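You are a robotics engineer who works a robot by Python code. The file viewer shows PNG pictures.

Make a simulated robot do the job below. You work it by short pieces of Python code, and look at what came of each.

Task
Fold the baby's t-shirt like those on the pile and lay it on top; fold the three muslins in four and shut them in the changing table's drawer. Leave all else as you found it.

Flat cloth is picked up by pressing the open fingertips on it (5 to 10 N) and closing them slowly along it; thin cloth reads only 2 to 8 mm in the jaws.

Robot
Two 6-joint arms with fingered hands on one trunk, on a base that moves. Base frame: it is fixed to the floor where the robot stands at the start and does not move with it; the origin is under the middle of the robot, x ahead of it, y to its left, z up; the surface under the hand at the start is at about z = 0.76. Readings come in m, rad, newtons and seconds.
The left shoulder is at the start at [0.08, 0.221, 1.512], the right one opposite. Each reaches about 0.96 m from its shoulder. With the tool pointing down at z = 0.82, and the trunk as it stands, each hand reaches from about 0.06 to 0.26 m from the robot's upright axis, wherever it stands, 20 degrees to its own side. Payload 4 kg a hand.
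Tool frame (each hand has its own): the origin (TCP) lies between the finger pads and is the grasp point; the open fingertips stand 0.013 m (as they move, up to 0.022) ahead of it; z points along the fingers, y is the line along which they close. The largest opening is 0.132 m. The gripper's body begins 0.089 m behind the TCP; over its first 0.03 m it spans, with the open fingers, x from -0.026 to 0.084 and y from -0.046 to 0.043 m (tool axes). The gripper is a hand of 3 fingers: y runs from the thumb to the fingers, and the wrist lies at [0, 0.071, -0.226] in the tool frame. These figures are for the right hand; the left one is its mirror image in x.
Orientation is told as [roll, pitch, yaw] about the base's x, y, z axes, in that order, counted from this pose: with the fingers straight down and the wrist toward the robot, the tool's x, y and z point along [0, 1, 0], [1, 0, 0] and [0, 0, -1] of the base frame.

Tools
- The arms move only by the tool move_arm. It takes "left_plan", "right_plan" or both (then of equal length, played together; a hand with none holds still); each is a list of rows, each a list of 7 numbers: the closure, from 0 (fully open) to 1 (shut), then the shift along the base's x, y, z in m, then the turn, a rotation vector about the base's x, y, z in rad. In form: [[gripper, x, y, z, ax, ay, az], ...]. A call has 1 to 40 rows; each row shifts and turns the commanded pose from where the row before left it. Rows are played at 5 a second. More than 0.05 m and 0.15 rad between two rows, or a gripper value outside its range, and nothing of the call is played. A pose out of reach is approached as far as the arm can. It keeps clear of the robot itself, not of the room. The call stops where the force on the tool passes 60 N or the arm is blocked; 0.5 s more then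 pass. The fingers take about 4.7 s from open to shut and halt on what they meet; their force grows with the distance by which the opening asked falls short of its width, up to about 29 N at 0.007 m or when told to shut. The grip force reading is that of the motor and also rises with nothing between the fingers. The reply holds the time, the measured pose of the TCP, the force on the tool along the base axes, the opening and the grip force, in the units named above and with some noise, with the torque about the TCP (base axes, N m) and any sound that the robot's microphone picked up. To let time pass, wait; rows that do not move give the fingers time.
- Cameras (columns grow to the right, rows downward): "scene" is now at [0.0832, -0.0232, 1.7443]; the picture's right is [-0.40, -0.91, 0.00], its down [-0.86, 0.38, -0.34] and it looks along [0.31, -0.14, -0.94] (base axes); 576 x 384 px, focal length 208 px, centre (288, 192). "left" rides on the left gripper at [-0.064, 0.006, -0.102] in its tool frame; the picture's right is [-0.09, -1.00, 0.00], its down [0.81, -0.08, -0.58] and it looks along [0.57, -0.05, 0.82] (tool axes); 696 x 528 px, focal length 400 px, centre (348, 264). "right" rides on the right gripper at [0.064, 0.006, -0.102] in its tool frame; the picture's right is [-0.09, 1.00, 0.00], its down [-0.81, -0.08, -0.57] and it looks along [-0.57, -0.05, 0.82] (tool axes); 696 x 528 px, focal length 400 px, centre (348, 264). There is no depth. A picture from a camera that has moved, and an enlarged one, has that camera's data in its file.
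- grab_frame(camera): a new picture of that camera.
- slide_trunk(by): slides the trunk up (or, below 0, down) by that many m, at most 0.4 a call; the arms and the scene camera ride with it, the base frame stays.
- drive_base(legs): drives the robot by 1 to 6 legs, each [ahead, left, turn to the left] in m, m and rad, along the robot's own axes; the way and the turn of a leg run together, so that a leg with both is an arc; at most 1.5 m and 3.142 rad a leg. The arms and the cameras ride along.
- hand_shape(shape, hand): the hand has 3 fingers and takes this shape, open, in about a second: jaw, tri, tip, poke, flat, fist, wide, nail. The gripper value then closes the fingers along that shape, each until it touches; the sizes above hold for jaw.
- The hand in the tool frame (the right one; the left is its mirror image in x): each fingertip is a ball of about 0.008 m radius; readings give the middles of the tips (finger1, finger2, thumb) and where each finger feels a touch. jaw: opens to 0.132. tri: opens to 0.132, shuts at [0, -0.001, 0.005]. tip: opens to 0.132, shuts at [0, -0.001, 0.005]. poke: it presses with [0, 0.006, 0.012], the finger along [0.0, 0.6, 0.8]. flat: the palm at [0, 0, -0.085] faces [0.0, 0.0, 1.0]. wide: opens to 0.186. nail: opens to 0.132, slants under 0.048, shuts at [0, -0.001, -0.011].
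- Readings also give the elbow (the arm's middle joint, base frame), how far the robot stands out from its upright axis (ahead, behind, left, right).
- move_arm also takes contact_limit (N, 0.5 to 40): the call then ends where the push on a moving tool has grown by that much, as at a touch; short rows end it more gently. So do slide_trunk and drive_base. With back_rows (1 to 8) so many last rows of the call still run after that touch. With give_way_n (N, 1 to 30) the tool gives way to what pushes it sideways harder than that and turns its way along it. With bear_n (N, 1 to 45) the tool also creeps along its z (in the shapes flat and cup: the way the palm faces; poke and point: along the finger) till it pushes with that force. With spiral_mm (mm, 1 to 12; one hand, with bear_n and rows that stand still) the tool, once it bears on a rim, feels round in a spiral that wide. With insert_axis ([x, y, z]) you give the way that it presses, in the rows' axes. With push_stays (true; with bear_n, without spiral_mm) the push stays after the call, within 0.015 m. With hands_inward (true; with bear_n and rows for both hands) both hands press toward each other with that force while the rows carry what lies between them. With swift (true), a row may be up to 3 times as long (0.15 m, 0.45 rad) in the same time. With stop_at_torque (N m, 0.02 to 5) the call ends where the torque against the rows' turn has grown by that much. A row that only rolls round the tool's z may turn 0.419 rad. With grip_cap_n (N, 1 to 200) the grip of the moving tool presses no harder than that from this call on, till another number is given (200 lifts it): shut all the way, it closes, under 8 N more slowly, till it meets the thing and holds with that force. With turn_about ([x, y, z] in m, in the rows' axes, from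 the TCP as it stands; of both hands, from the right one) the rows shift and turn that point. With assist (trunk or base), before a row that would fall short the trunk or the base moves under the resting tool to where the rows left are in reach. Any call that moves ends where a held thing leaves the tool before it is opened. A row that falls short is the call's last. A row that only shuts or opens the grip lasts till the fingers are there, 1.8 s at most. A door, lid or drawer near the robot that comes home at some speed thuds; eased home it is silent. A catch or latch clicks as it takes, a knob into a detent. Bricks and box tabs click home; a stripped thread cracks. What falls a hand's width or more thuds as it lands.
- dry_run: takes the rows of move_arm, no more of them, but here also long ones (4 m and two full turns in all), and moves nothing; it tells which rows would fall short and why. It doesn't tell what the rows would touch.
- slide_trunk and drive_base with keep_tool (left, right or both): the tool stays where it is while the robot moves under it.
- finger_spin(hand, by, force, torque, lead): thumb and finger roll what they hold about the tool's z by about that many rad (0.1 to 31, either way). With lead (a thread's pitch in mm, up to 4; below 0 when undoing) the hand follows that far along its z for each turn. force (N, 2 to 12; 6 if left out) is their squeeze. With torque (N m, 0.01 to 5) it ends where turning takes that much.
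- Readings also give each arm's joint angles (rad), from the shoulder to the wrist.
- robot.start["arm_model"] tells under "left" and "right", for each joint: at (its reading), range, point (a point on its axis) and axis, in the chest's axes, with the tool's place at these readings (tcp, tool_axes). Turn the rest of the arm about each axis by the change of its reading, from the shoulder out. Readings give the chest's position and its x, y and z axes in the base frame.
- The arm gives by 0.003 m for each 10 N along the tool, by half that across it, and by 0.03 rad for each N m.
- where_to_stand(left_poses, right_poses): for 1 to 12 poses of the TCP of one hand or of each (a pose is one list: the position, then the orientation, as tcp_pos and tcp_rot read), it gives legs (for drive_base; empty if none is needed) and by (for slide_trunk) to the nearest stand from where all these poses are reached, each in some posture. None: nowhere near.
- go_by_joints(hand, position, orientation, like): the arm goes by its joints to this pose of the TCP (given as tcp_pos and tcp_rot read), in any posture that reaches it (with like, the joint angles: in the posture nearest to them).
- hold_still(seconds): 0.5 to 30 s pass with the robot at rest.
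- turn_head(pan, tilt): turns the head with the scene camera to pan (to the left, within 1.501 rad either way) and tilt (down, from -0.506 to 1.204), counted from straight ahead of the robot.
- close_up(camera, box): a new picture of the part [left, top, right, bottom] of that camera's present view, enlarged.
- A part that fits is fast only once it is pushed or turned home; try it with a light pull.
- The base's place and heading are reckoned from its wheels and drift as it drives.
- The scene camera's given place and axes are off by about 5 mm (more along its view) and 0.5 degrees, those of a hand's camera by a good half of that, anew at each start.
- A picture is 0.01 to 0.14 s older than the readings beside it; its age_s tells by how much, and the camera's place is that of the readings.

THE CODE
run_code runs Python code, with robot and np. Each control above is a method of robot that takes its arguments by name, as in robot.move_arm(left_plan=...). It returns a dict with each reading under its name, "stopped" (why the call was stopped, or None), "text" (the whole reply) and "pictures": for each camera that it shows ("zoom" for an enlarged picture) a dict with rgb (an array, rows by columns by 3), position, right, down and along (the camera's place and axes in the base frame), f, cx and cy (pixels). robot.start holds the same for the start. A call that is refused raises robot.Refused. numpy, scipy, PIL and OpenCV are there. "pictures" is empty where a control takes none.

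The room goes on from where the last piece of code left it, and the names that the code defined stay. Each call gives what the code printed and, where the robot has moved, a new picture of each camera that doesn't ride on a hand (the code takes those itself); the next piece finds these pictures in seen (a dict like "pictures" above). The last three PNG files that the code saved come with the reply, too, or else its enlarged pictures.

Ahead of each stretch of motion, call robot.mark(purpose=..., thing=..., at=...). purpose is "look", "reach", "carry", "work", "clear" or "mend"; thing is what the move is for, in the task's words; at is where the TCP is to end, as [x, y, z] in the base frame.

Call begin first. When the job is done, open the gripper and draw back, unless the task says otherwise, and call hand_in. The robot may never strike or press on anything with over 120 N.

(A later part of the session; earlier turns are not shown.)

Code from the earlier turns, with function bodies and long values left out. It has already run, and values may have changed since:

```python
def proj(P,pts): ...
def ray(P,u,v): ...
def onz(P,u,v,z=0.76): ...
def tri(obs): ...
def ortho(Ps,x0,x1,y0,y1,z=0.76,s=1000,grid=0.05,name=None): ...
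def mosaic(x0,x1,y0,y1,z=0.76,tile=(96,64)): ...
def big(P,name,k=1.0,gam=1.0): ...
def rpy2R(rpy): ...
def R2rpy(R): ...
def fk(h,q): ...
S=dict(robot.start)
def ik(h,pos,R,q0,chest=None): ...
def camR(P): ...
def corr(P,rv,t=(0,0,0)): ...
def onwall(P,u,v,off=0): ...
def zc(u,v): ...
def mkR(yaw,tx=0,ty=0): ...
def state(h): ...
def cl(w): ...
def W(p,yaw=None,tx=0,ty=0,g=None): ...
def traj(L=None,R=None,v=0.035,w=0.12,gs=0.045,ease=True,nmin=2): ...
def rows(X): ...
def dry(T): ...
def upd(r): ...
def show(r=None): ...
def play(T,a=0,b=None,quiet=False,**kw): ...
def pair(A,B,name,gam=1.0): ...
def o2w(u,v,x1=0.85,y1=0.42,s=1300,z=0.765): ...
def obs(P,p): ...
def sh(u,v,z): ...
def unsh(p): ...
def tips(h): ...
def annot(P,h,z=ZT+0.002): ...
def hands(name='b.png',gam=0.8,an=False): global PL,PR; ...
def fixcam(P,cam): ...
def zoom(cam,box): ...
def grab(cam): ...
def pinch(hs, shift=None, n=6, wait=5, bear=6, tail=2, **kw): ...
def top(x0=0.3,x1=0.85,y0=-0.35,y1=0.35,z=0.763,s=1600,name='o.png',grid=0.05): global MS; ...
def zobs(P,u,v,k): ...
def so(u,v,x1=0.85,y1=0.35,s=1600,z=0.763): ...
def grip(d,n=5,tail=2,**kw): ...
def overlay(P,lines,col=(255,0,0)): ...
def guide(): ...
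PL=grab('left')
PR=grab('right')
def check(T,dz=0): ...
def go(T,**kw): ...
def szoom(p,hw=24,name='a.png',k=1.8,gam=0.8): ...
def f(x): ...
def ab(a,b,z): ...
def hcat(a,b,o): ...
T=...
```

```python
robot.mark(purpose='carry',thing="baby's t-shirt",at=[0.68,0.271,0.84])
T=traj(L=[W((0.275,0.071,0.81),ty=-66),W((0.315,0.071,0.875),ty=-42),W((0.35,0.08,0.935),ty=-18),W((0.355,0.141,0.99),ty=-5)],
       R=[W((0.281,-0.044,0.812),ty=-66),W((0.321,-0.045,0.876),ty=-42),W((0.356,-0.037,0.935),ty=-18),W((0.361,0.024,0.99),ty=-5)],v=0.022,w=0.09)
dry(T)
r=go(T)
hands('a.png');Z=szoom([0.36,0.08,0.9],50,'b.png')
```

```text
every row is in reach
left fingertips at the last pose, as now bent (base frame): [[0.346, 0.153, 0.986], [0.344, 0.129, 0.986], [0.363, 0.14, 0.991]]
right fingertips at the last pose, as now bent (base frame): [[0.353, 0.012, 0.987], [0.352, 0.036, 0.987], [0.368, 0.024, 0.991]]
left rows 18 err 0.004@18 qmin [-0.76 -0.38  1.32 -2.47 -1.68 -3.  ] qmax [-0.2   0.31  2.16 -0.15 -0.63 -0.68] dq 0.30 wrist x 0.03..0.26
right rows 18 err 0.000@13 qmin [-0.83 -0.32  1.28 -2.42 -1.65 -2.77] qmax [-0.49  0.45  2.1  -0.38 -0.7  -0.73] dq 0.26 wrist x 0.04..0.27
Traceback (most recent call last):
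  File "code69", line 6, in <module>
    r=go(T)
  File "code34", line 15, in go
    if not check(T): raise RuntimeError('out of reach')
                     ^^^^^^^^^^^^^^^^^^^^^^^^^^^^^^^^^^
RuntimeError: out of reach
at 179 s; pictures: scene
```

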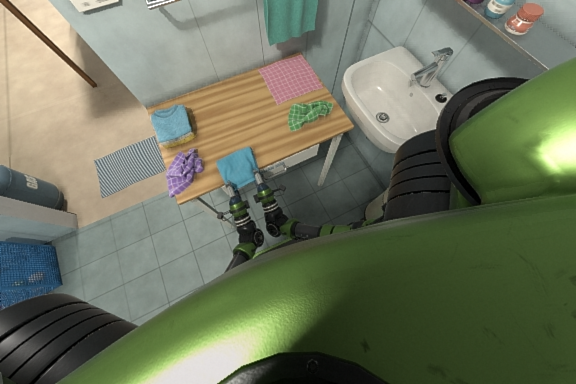

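```python
T=traj(L=[W((0.275,0.071,0.81),ty=-66),W((0.315,0.071,0.875),-179,ty=-42),W((0.35,0.08,0.935),-176,ty=-18),W((0.355,0.141,0.99),-172,ty=-5)],
       R=[W((0.281,-0.044,0.812),ty=-66),W((0.321,-0.045,0.876),181,ty=-42),W((0.356,-0.037,0.935),183,ty=-18),W((0.361,0.024,0.99),186,ty=-5)],v=0.022,w=0.09)
dry(T)
r=go(T)
hands('a.png');Z=szoom([0.36,0.08,0.9],50,'b.png')
```

```text
every row is in reach
left fingertips at the last pose, as now bent (base frame): [[0.345, 0.151, 0.986], [0.346, 0.127, 0.986], [0.363, 0.142, 0.991]]
right fingertips at the last pose, as now bent (base frame): [[0.354, 0.011, 0.987], [0.351, 0.035, 0.987], [0.368, 0.025, 0.991]]
left rows 18 err 0.000@14 qmin [-0.76 -0.38  1.32 -2.47 -1.7  -2.9 ] qmax [-0.22  0.32  2.15 -0.25 -0.64 -0.68] dq 0.29 wrist x 0.03..0.27
right rows 18 err 0.000@13 qmin [-0.83 -0.32  1.28 -2.42 -1.63 -2.85] qmax [-0.48  0.45  2.1  -0.31 -0.69 -0.73] dq 0.27 wrist x 0.04..0.27
left [0.356 0.141 0.989] yaw -172.1 tilt 0.1 -5.1 F [0.6, -0.7, -0.7] w 0.0122 gf 29.1 q [-0.22  0.31  2.14 -0.25 -1.7  -2.9 ]
right [0.362 0.025 0.99 ] yaw 186.2 tilt 0.3 -4.6 F [-0.7, 0.1, -0.7] w 0.011 gf 28.9 q [-0.54  0.45  1.92 -0.3  -1.64 -2.85]
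at 187 s; pictures: scene, a.png, b.png
```

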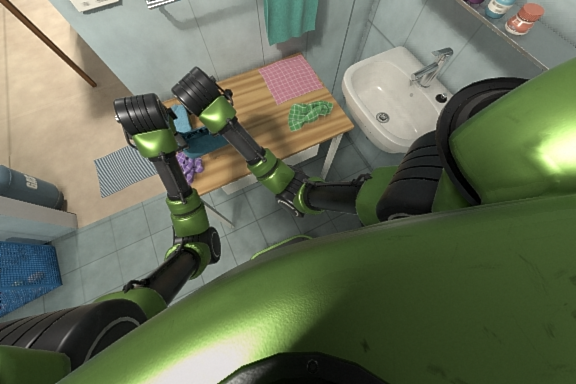

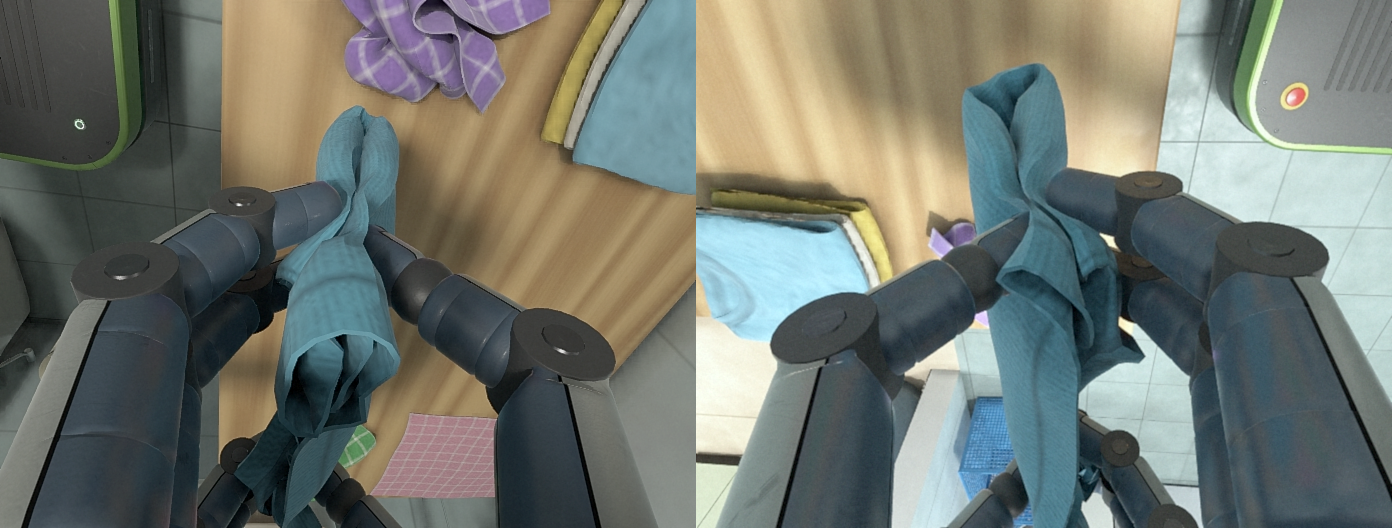

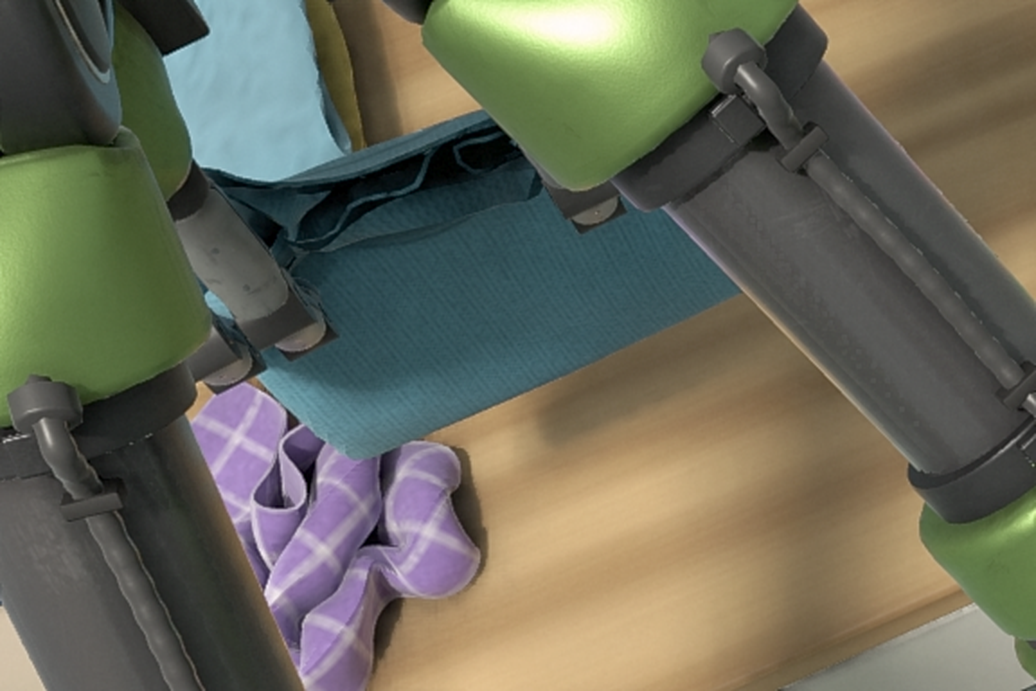

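```python
Pq=grab('scene');print('leg feet',onz(Pq,233,224,0.0),onz(Pq,321,185,0.0))
r=robot.drive_base(legs=[[0.185,0.13,0]]);upd(r);show(r);print(S['robot x, y, heading'],S['chest position'],S['stands out'])
hands('a.png');Z=szoom([0.56,0.2,0.82],50,'b.png')
```

```text
leg feet [0.332 0.237 0.   ] [ 0.349 -0.509  0.   ]
left [0.538 0.266 0.99 ] yaw -172.2 tilt 0.0 -5.1 F [0.6, -0.4, 0.0] w 0.0122 gf 29.5 q [-0.22  0.31  2.14 -0.25 -1.7  -2.9 ]
right [0.545 0.149 0.991] yaw 186.1 tilt 0.3 -4.7 F [-0.6, 0.0, 0.0] w 0.011 gf 29.3 q [-0.54  0.45  1.92 -0.3  -1.64 -2.85]
[-0.017, 0.1264, -0.005] [-0.0193, 0.1264, 1.3122] [0.62, 0.29, 0.31, 0.32]
at 189 s; pictures: scene, a.png, b.png
```

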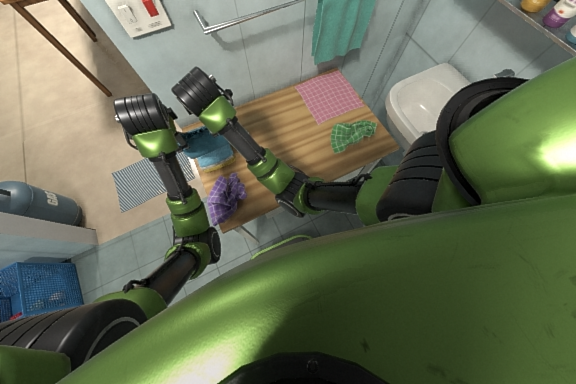

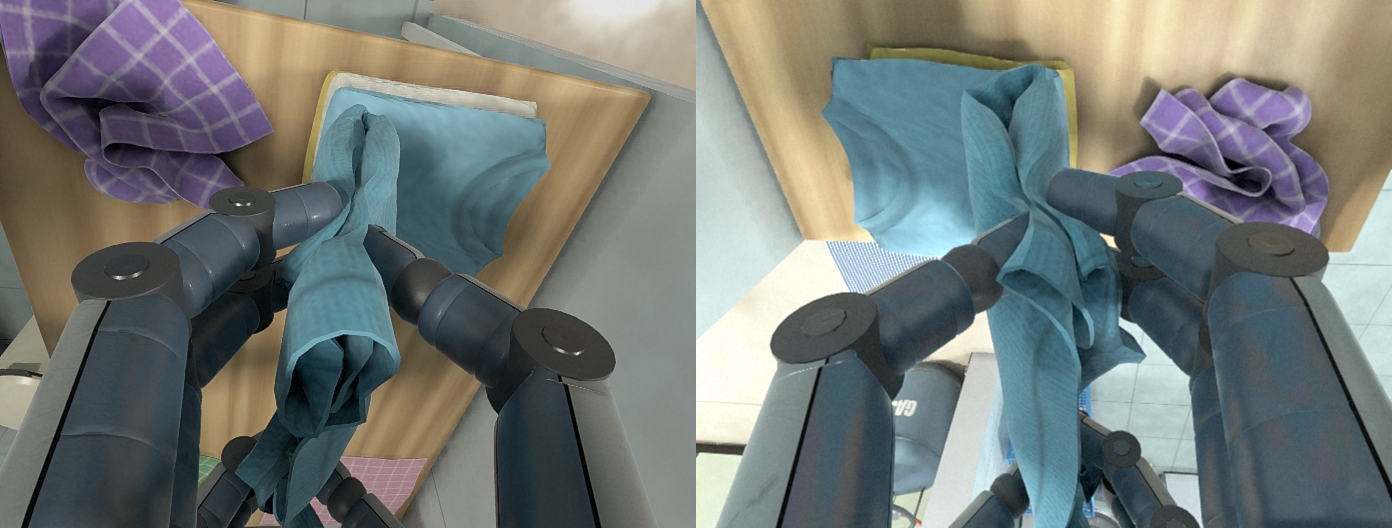

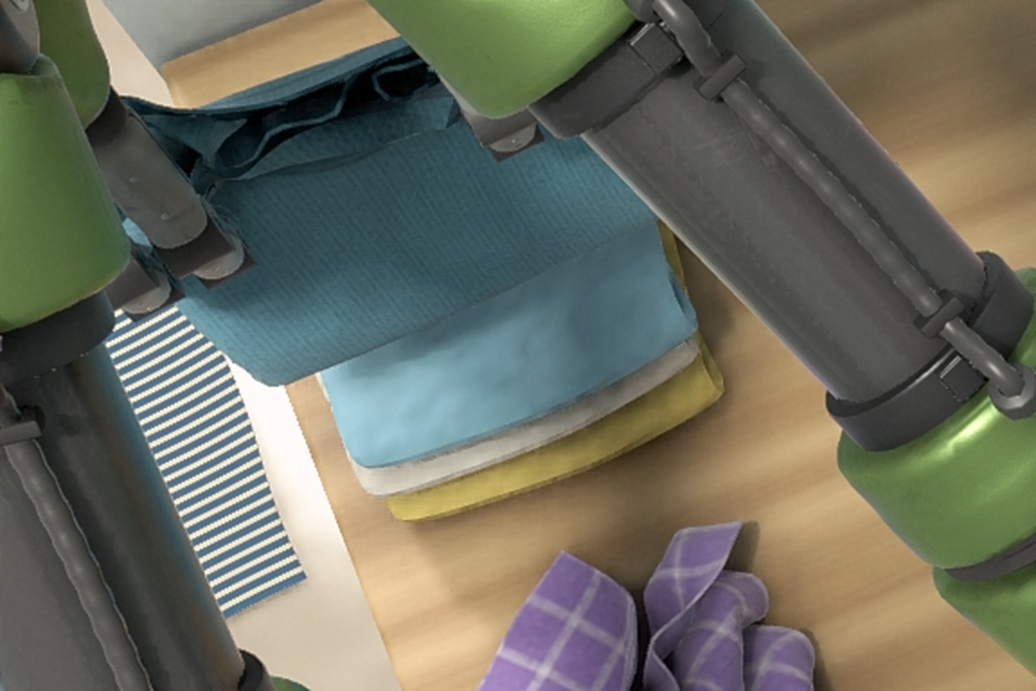

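```python
print('collar R',tri([(PL,503,253),(PR,127,110)]))
print('collar L',tri([(PL,550,162),(PR,159,221)]))
print('near-left',tri([(PL,340,88),zobs(Z,360,465,1.8)]))
print('far-left',onz(PL,545,119,0.81),'far-right',onz(PR,137,58,0.81),'near-right',onz(Z,695/1.8,335/1.8,0.803))
print('packet bl',tri([(PL,358,106),zobs(Z,272,385,1.8)]))
for z in (0.835,0.845): print('packet br',onz(PR,340,65,z),onz(PR,268,93,z+0.02))
print('table corner',tri([(PL,650,93),(PR,108,240)]))
```

```text
collar R (array([0.722, 0.166, 0.803]), [np.float64(0.00016430426388675302), np.float64(0.00016430426388657794)])
collar L (array([0.718, 0.255, 0.808]), [np.float64(0.001161193786538414), np.float64(0.0011611937865382432)])
near-left (array([0.547, 0.273, 0.806]), [np.float64(0.0005356202831871091), np.float64(0.0005356202831870013)])
far-left [0.695 0.284 0.81 ] far-right [0.7  0.13 0.81] near-right [0.552 0.136 0.803]
packet bl (array([0.551, 0.278, 0.867]), [np.float64(4.523109017106332e-05), np.float64(4.523109017090813e-05)])
packet br [0.563 0.127 0.835] [0.602 0.139 0.855]
packet br [0.562 0.125 0.845] [0.599 0.137 0.865]
table corner (array([0.814, 0.313, 0.754]), [np.float64(0.002380573629385664), np.float64(0.0023805736293858216)])
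at 189 s; pictures: none, as the robot has not moved
```

```python
T=traj(L=[W((0.533,0.272,0.945),-172,ty=-4),W((0.552,0.272,0.927),-172,ty=3),W((0.602,0.272,0.897),-172,ty=9)],
       R=[W((0.536,0.155,0.953),186,ty=-4),W((0.557,0.155,0.936),186,ty=3),W((0.609,0.155,0.904),186,ty=9)],v=0.016,w=0.08)
dry(T)
r=go(T)
hands('a.png');Z=szoom([0.58,0.2,0.82],50,'b.png')
```

```text
every row is in reach
left fingertips at the last pose, as now bent (base frame): [[0.589, 0.283, 0.895], [0.591, 0.259, 0.894], [0.608, 0.273, 0.897]]
right fingertips at the last pose, as now bent (base frame): [[0.6, 0.142, 0.902], [0.598, 0.166, 0.902], [0.613, 0.156, 0.904]]
left rows 11 err 0.000@11 qmin [-0.23  0.23  1.63 -0.25 -1.7  -2.9 ] qmax [-0.16  0.46  2.14 -0.17 -1.58 -2.88] dq 0.10 wrist x 0.44..0.57
right rows 11 err 0.000@6 qmin [-0.56  0.39  1.4  -0.31 -1.63 -2.85] qmax [-0.44  0.61  1.92 -0.16 -1.49 -2.81] dq 0.10 wrist x 0.45..0.57
left [0.603 0.272 0.897] yaw -172.2 tilt 0.1 8.9 F [0.1, 0.1, 0.5] w 0.0119 gf 28.7 q [-0.16  0.45  1.65 -0.17 -1.58 -2.89]
right [0.608 0.155 0.904] yaw 186.2 tilt -0.0 8.9 F [0.2, 0.5, 0.2] w 0.0104 gf 29.3 q [-0.45  0.6   1.42 -0.16 -1.5  -2.83]
at 192 s; pictures: scene, a.png, b.png
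```

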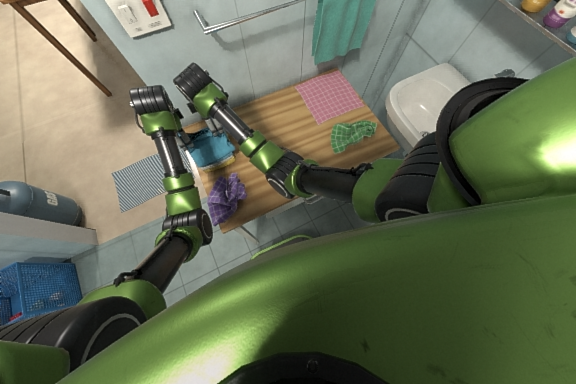

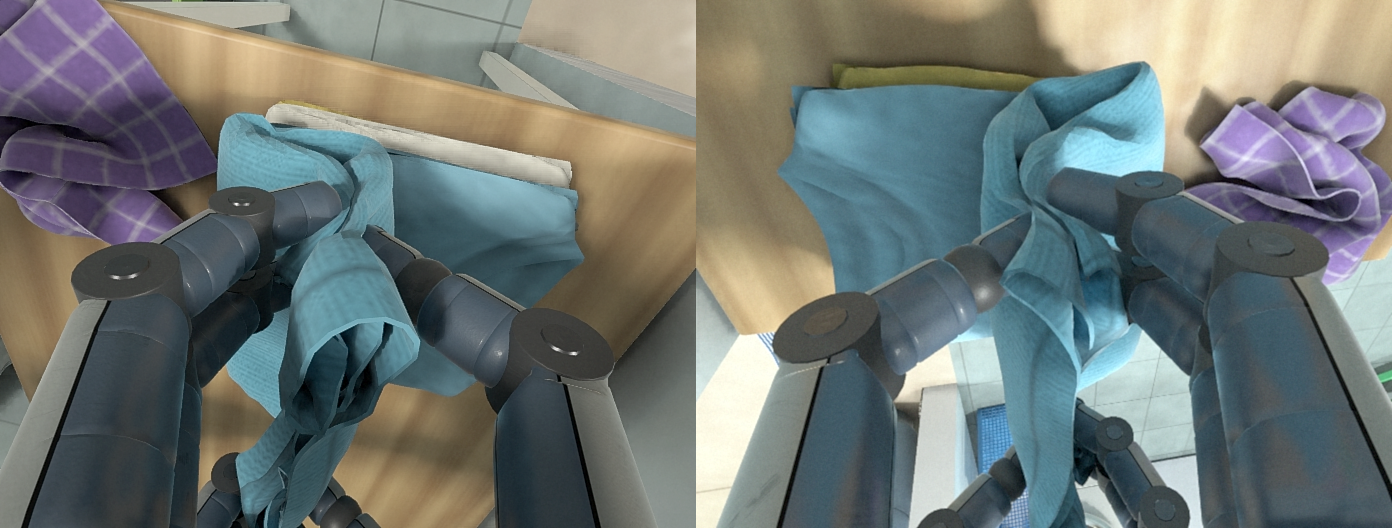

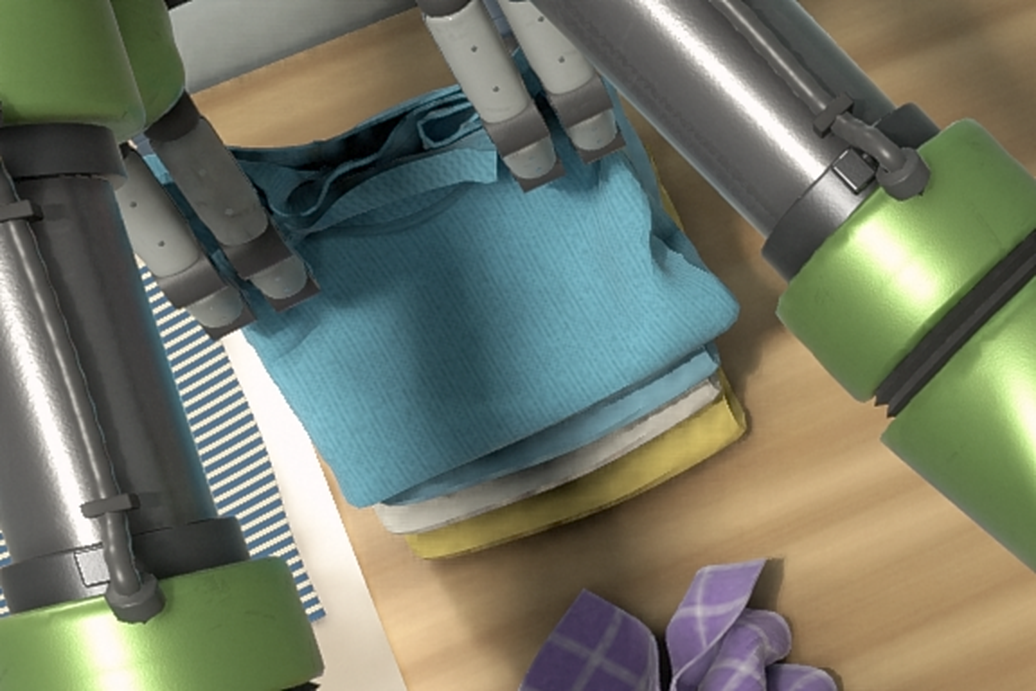

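```python
print(tri([(PL,222,122),zobs(Z,352,503,1.8)]),tri([(PR,452,66),zobs(Z,738,315,1.8)]))
T=traj(L=[W((0.645,0.273,0.868),-172,ty=13),W((0.672,0.273,0.842),-172,ty=16)],
       R=[W((0.653,0.156,0.872),186,ty=12),W((0.682,0.156,0.843),186,ty=14)],v=0.014,w=0.08)
dry(T)
r=go(T)
hands('a.png');Z=szoom([0.6,0.2,0.82],50,'b.png')
```

```text
(array([0.534, 0.276, 0.832]), [np.float64(0.000455688677794529), np.float64(0.0004556886777943919)]) (array([0.554, 0.12 , 0.831]), [np.float64(0.00038274603520061347), np.float64(0.0003827460352005922)])
every row is in reach
left fingertips at the last pose, as now bent (base frame): [[0.659, 0.283, 0.842], [0.661, 0.26, 0.841], [0.677, 0.274, 0.842]]
right fingertips at the last pose, as now bent (base frame): [[0.673, 0.143, 0.842], [0.67, 0.167, 0.842], [0.686, 0.156, 0.845]]
left rows 9 err 0.000@0 qmin [-0.16  0.46  1.07 -0.17 -1.58 -2.89] qmax [-0.13  0.7   1.64 -0.15 -1.37 -2.88] dq 0.09 wrist x 0.57..0.67
right rows 9 err 0.000@5 qmin [-0.44  0.6   0.73 -0.16 -1.49 -2.84] qmax [-0.38  0.88  1.41 -0.11 -1.17 -2.83] dq 0.11 wrist x 0.57..0.67
left [0.671 0.273 0.843] yaw -171.9 tilt 0.0 15.9 F [-0.5, 0.0, 2.6] w 0.0116 gf 29.3 q [-0.13  0.68  1.1  -0.15 -1.38 -2.88]
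right [0.682 0.156 0.844] yaw 185.9 tilt 0.1 14.2 F [-1.3, 0.7, 1.4] w 0.0104 gf 29.3 q [-0.39  0.87  0.75 -0.1  -1.18 -2.84]
at 196 s; pictures: scene, a.png, b.png
```

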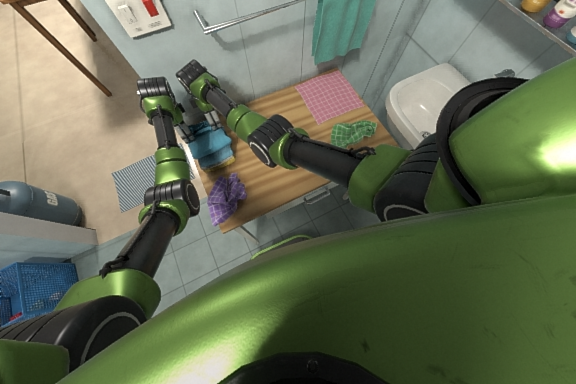

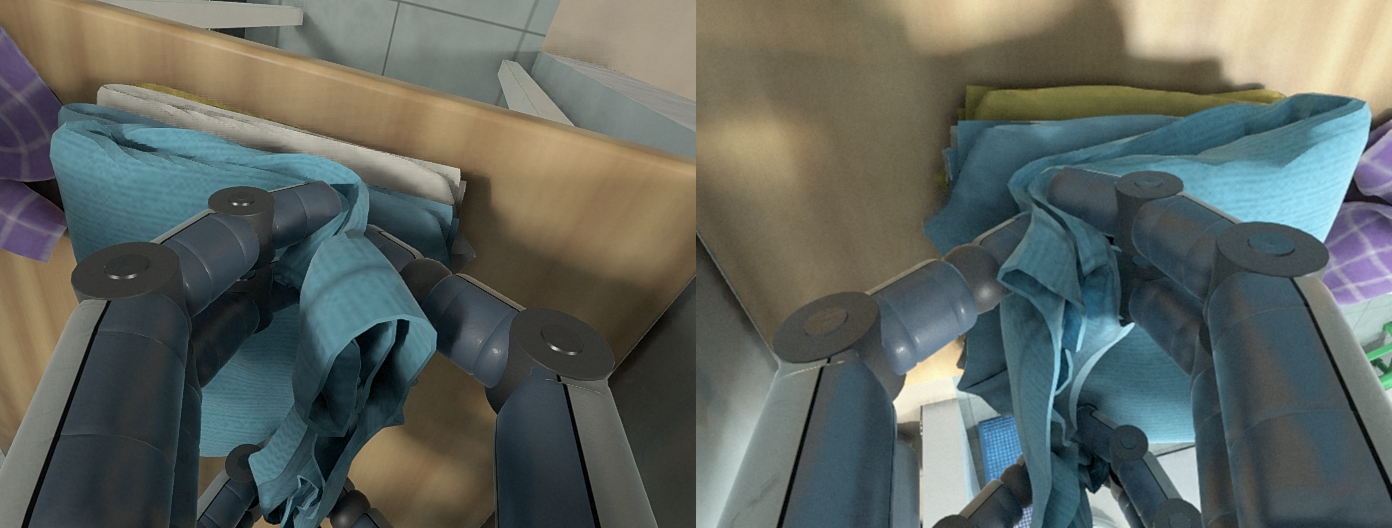

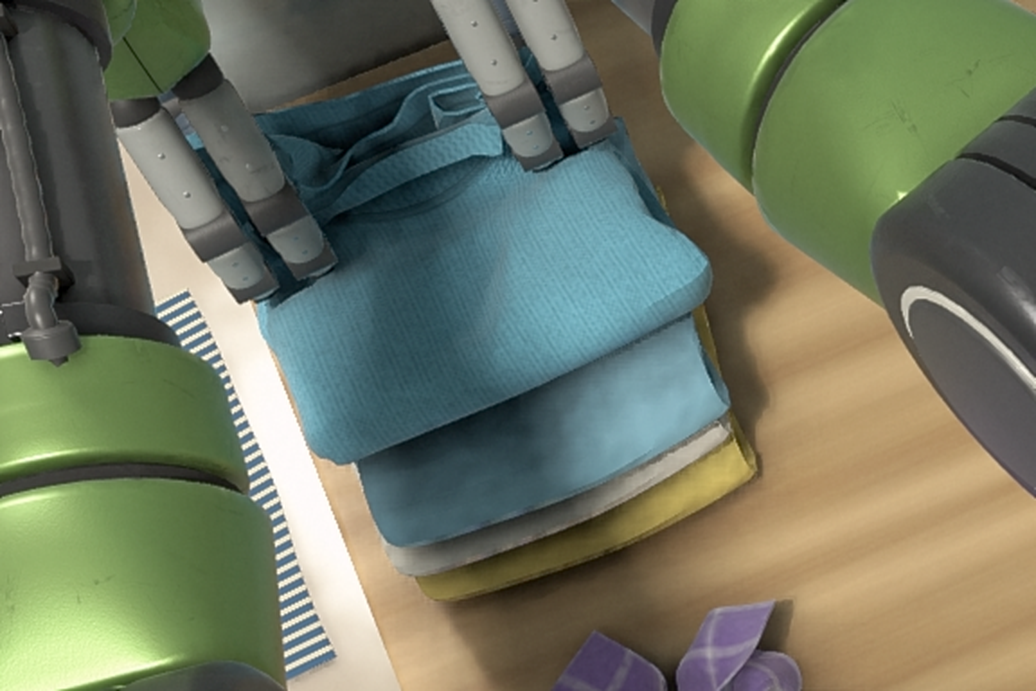

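```python
print(tri([(PL,53,135),zobs(Z,320,456,1.8)]),tri([(PR,672,103),zobs(Z,712,272,1.8)]))
print(tri([(PL,62,105),zobs(Z,350,464,1.8)]),tri([(PR,620,95),zobs(Z,705,305,1.8)]))
print('pile near-right',onz(Z,728/1.8,412/1.8,0.803),'yellow',onz(Z,757/1.8,472/1.8,0.766))
big(zoom('left',[40,60,400,300]),'a.png',1.6,0.7)
big(zoom('right',[300,60,696,300]),'b.png',1.6,0.7)
```

```text
(array([0.569, 0.277, 0.843]), [np.float64(0.0007008523100269781), np.float64(0.0007008523100270125)]) (array([0.584, 0.121, 0.846]), [np.float64(0.0008528755964037328), np.float64(0.0008528755964037015)])
(array([0.566, 0.276, 0.833]), [np.float64(0.006190075685208509), np.float64(0.006190075685208564)]) (array([0.584, 0.126, 0.828]), [np.float64(0.0020941509229075806), np.float64(0.0020941509229076057)])
pile near-right [0.552 0.136 0.803] yellow [0.545 0.135 0.766]
at 196 s; pictures: a.png, b.png
```

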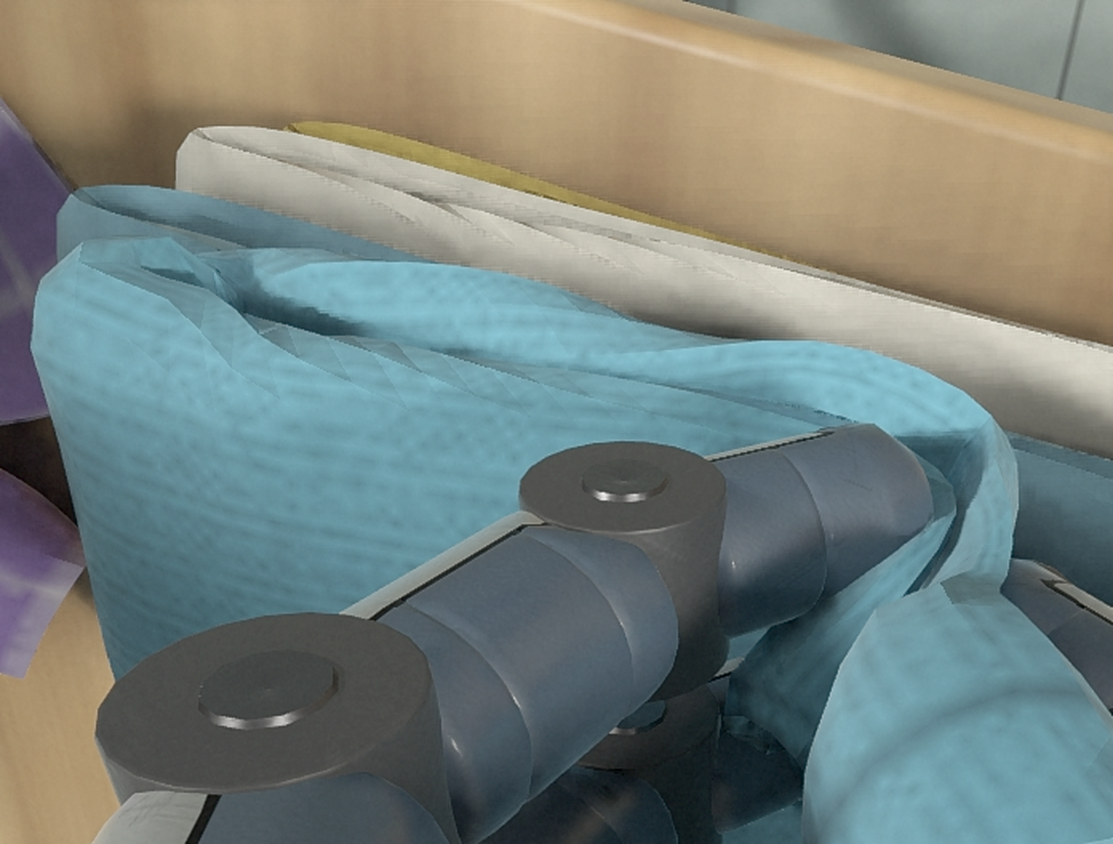

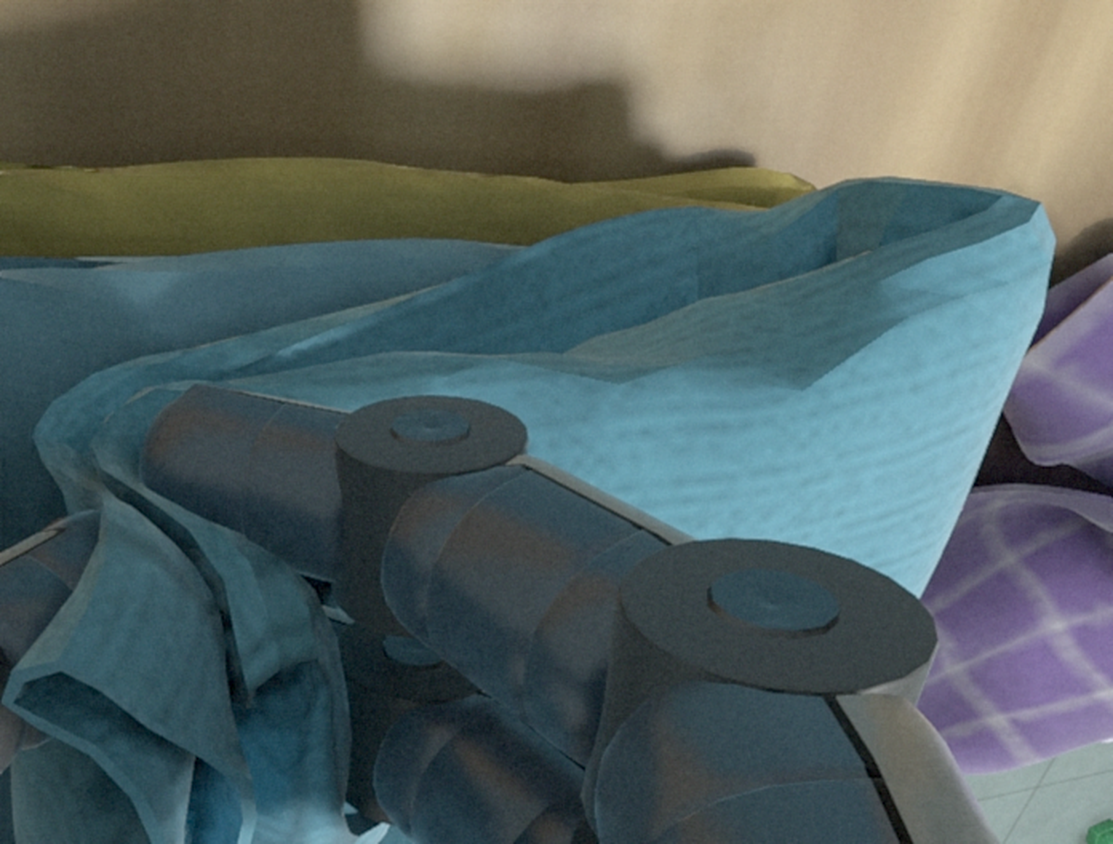

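```python
T=traj(L=[W((0.652,0.274,0.845),-172,ty=20)],R=[W((0.655,0.157,0.845),186,ty=20)],v=0.008,w=0.05)
r=go(T)
hands('a.png');Z=szoom([0.6,0.2,0.82],50,'b.png')
```

```text
left rows 6 err 0.000@6 qmin [-0.13  0.68  1.08 -0.15 -1.46 -2.89] qmax [-0.13  0.69  1.1  -0.14 -1.37 -2.88] dq 0.02 wrist x 0.66..0.67
right rows 6 err 0.000@3 qmin [-0.39  0.87  0.73 -0.1  -1.28 -2.84] qmax [-0.38  0.88  0.76 -0.07 -1.17 -2.84] dq 0.03 wrist x 0.67..0.67
left [0.653 0.274 0.845] yaw -172.0 tilt 0.0 19.8 F [1.2, -0.4, 1.4] w 0.0116 gf 28.7 q [-0.13  0.68  1.12 -0.14 -1.46 -2.89]
right [0.656 0.157 0.845] yaw 185.9 tilt -0.1 19.5 F [1.7, 0.6, 1.3] w 0.0099 gf 29.3 q [-0.39  0.86  0.78 -0.07 -1.29 -2.84]
at 200 s; pictures: scene, a.png, b.png
```

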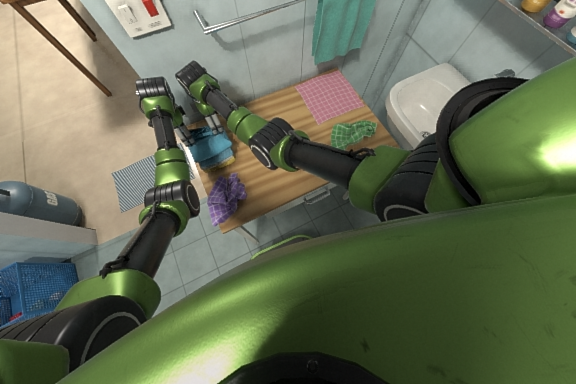

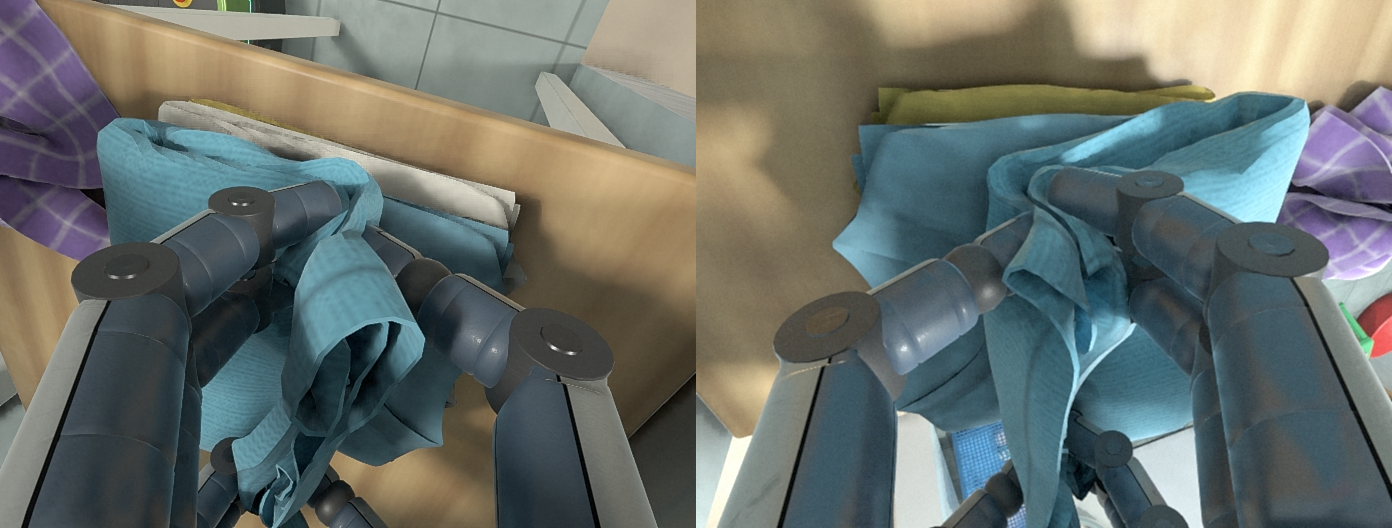

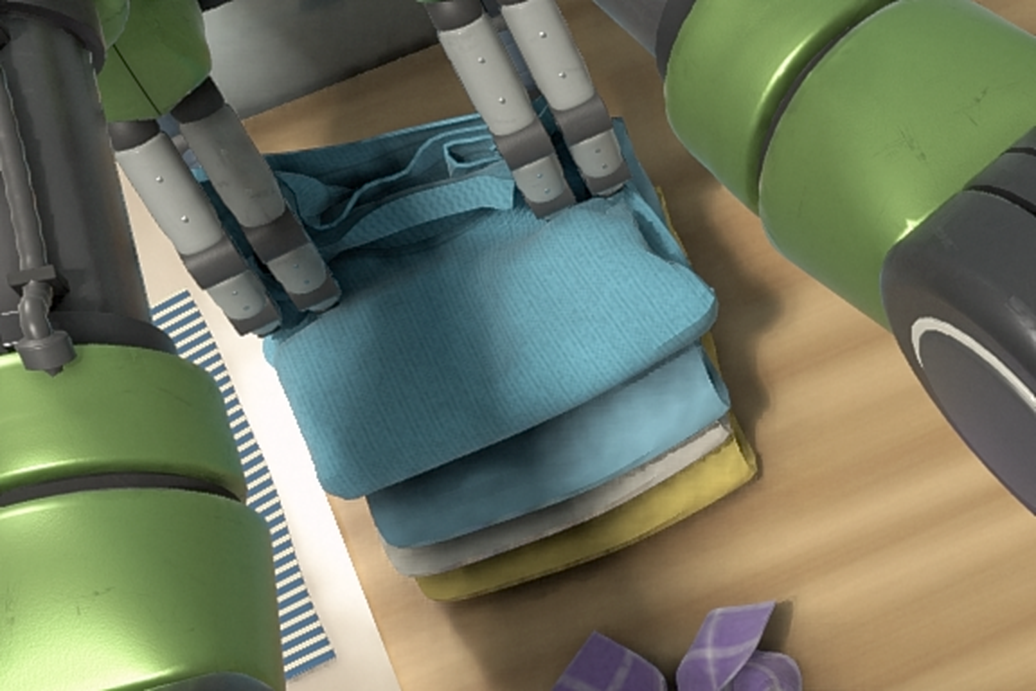

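```python
print(tri([(PL,99,135),zobs(Z,331,494,1.8)]),tri([(PR,610,101),zobs(Z,715,297,1.8)]))
```

```text
(array([0.555, 0.278, 0.839]), [np.float64(0.0011141294878470594), np.float64(0.001114129487847055)]) (array([0.573, 0.123, 0.847]), [np.float64(0.0004979942252970557), np.float64(0.0004979942252969551)])
at 200 s; pictures: none, as the robot has not moved
```

```python
T=traj(L=[W((0.65,0.274,0.845),-172,ty=23)],R=[W((0.647,0.157,0.845),186,ty=23)],v=0.006,w=0.05)
r=go(T,quiet=True)
robot.mark(purpose='clear',thing="baby's t-shirt",at=[0.69,0.274,0.90])
T=traj(L=[W((0.657,0.274,0.852),ty=22,g=cl(0.028)),W((0.678,0.274,0.862),ty=14,g=cl(0.045)),W((0.685,0.274,0.895),ty=2,g=cl(0.05))],
       R=[W((0.654,0.157,0.852),ty=22,g=cl(0.028)),W((0.676,0.157,0.862),ty=14,g=cl(0.045)),W((0.683,0.157,0.895),ty=2,g=cl(0.05))],v=0.012,w=0.07)
r=go(T)
hands('a.png');Z=szoom([0.6,0.2,0.82],50,'b.png')
```

```text
left rows 4 err 0.000@0 qmin [-0.13  0.68  1.04 -0.14 -1.48 -2.89] qmax [-0.13  0.72  1.1  -0.13 -1.45 -2.89] dq 0.02 wrist x 0.66..0.67
right rows 4 err 0.000@3 qmin [-0.39  0.87  0.72 -0.07 -1.31 -2.85] qmax [-0.38  0.89  0.77 -0.05 -1.28 -2.84] dq 0.02 wrist x 0.67..0.67
left rows 13 err 0.000@6 qmin [-0.14  0.59  1.04 -0.18 -1.48 -2.89] qmax [-0.13  0.73  1.4  -0.13 -1.34 -2.88] dq 0.08 wrist x 0.62..0.68
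right rows 13 err 0.000@10 qmin [-0.41  0.72  0.72 -0.19 -1.31 -2.85] qmax [-0.38  0.9   1.16 -0.05 -1.25 -2.83] dq 0.10 wrist x 0.62..0.67
left [0.685 0.274 0.895] yaw -172.1 tilt 0.1 2.3 F [0.5, 0.3, 0.0] w 0.0481 gf 0.0 q [-0.14  0.59  1.4  -0.18 -1.35 -2.88]
right [0.682 0.156 0.895] yaw 185.8 tilt -0.0 2.4 F [-0.2, -0.2, -0.2] w 0.0484 gf 0.0 q [-0.42  0.72  1.17 -0.19 -1.26 -2.83]
at 207 s; pictures: scene, a.png, b.png
```

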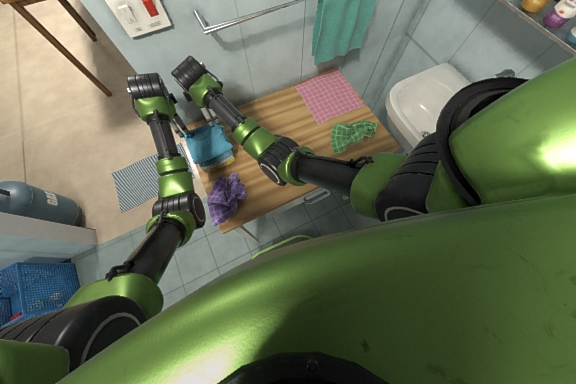

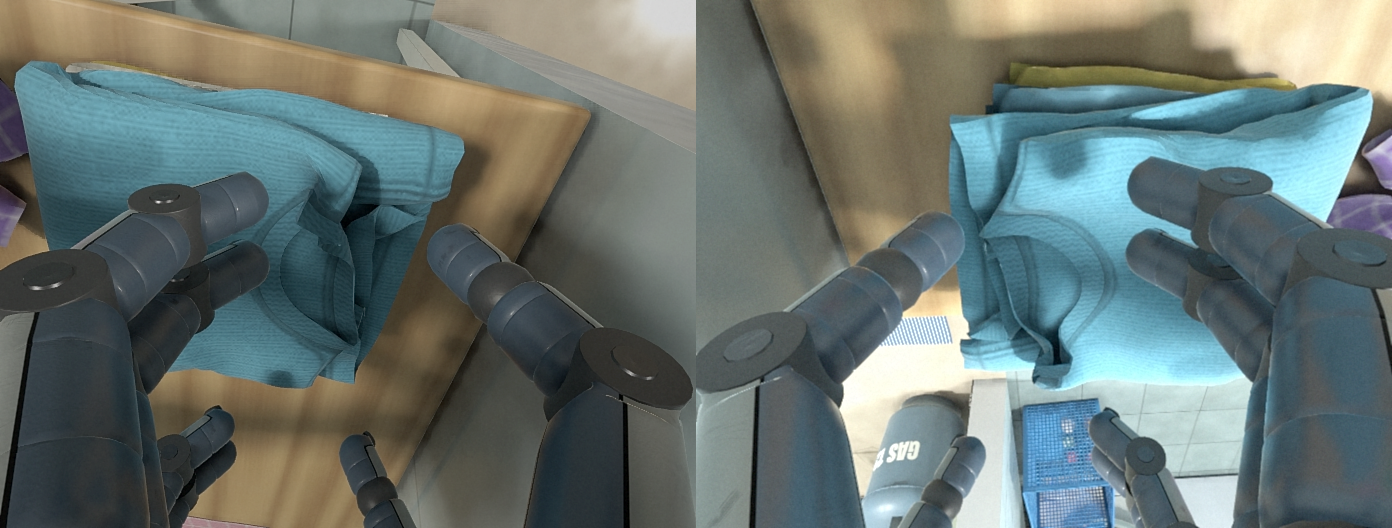

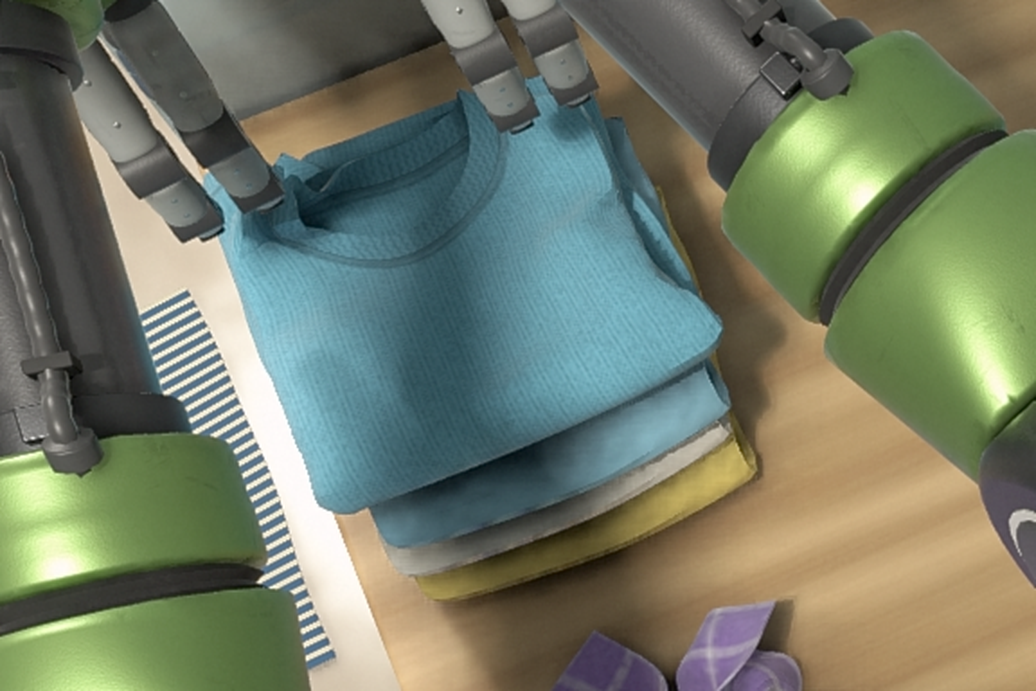

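```python
for nm,o in [('hemL',[(PL,452,196),(PR,266,341)]),('hemR',[(PL,355,382),(PR,254,117)]),('collarR',[(PL,358,343),(PR,284,238)]),('shoulderR',[(PL,310,386),(PR,326,141)]),('shoulderL',[(PL,360,166),(PR,345,388)]),('foldL',[(PL,17,75),zobs(Z,322,508,1.8)]),('foldR',[(PR,675,93),zobs(Z,721,325,1.8)])]:
    print(nm,tri(o))
ortho([PL],0.52,0.78,0.09,0.33,z=0.835,s=3000,name='ol.png',grid=0.02)
ortho([PR],0.52,0.78,0.09,0.33,z=0.835,s=3000,name='or.png',grid=0.02);hcat('ol.png','or.png','ol.png')
big(zoom('left',[230,90,490,300]),'b.png',1.2,0.7)
big(zoom('right',[230,250,430,410]),'c.png',1.2,0.8);hcat('b.png','c.png','b.png')
```

```text
hemL (array([0.729, 0.271, 0.825]), [np.float64(0.0012472898845456713), np.float64(0.0012472898845455765)])
hemR (array([0.718, 0.138, 0.83 ]), [np.float64(0.0002773393815203914), np.float64(0.0002773393815200666)])
collarR (array([0.708, 0.187, 0.845]), [np.float64(0.0005508519133446225), np.float64(0.0005508519133446882)])
shoulderR (array([0.689, 0.144, 0.844]), [np.float64(1.3132986103275266e-05), np.float64(1.3132986103255364e-05)])
shoulderL (array([0.683, 0.284, 0.851]), [np.float64(0.0013716497950599937), np.float64(0.0013716497950601312)])
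foldL (array([0.552, 0.283, 0.838]), [np.float64(0.0007414572479570435), np.float64(0.0007414572479571421)])
foldR (array([0.56 , 0.125, 0.846]), [np.float64(0.0008914187309071952), np.float64(0.0008914187309072312)])
at 207 s; pictures: ol.png, b.png
```

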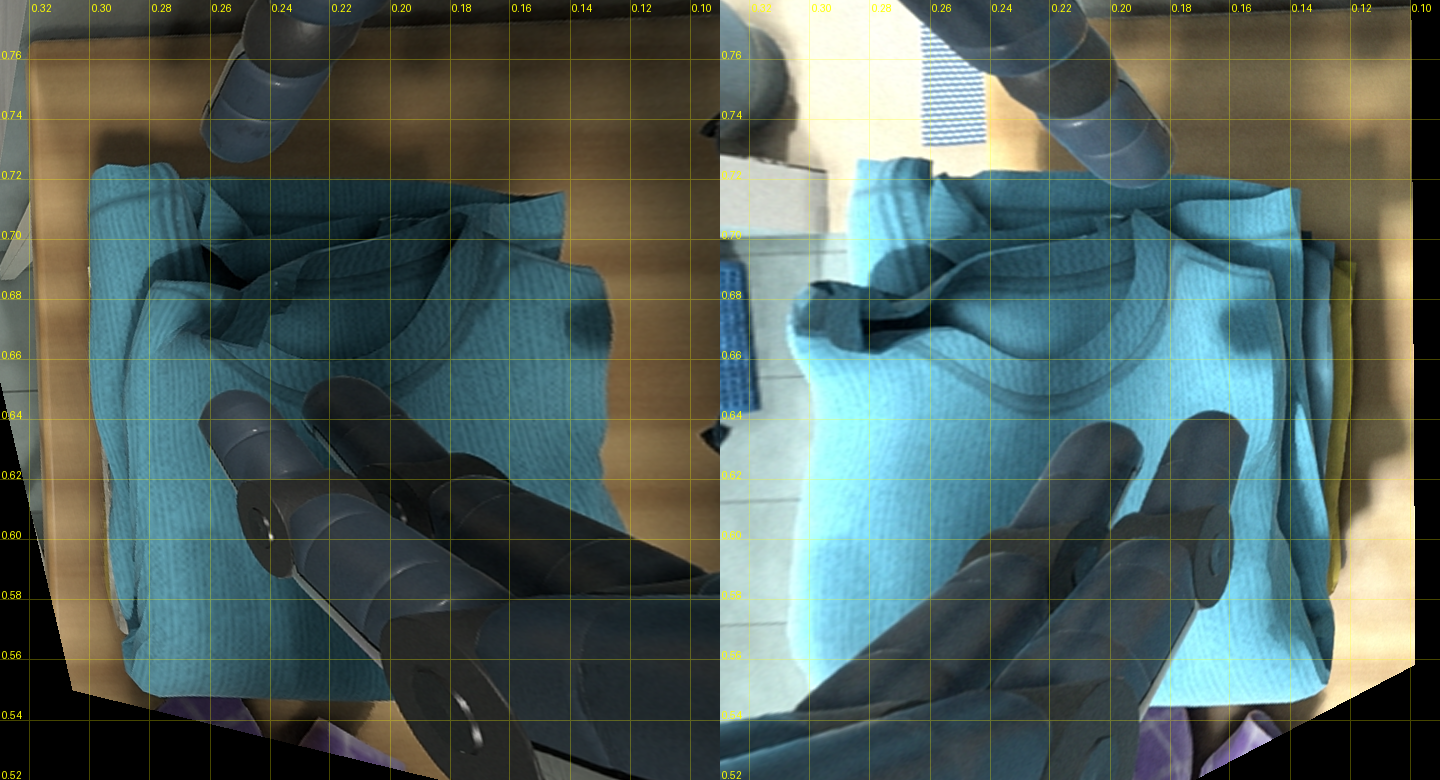

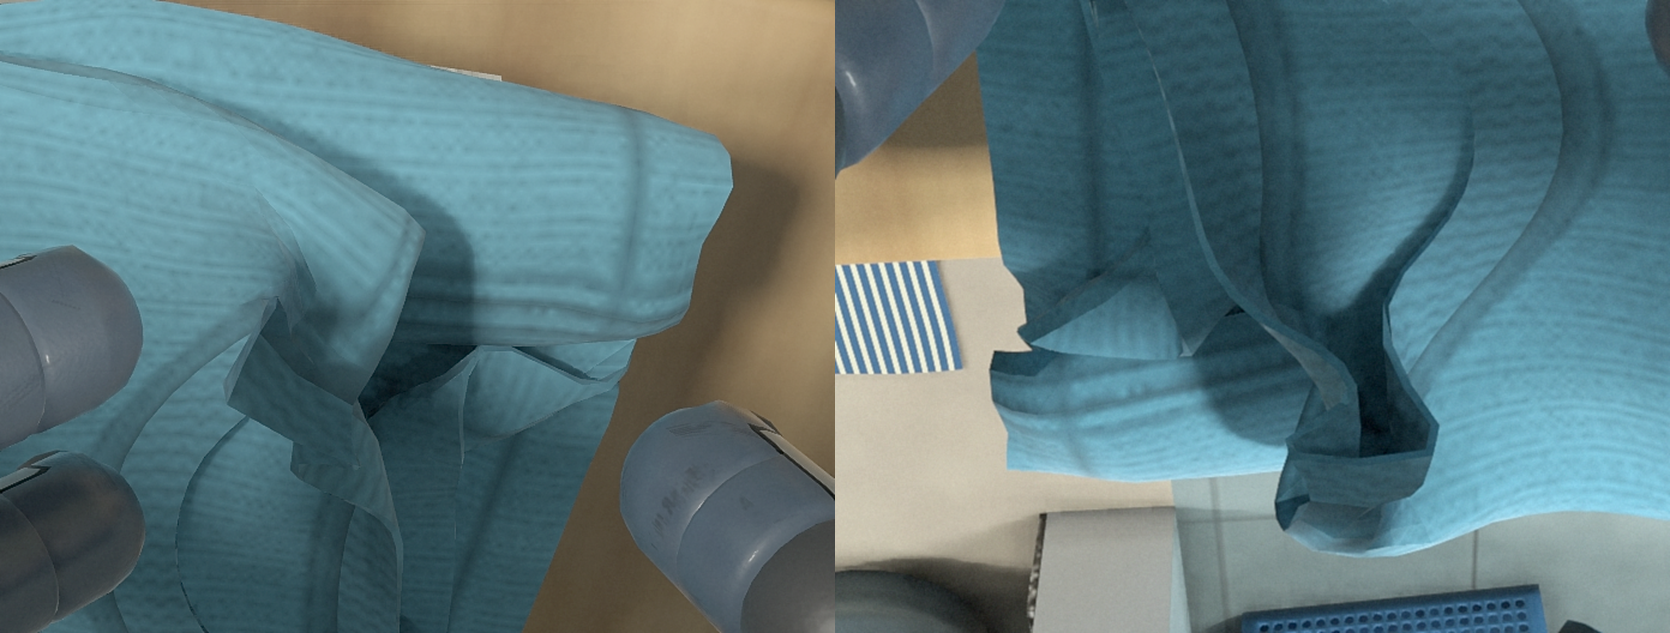

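```python
Zl=zoom('left',[230,90,490,300]);Zr=zoom('right',[230,250,430,410])
print(tri([zobs(Zl,232,402,1.2),zobs(Zr,594,455,1.2)]))
print(tri([zobs(Zl,295,467,1.2),zobs(Zr,457,455,1.2)]))
print(tri([zobs(Zl,423,235,1.2),zobs(Zr,442,515,1.2)]))
print(tri([zobs(Zl,273,298,1.2),zobs(Zr,560,520,1.2)]))
```

```text
(array([0.666, 0.258, 0.857]), [np.float64(0.00025456654374717566), np.float64(0.00025456654374742503)])
(array([0.68 , 0.252, 0.861]), [np.float64(0.004419642326805861), np.float64(0.004419642326806035)])
(array([0.686, 0.282, 0.847]), [np.float64(0.0005146663813926786), np.float64(0.0005146663813926056)])
(array([0.669, 0.273, 0.855]), [np.float64(0.0008987485531233584), np.float64(0.0008987485531233288)])
at 207 s; pictures: 503_zoom.png, 504_zoom.png
```

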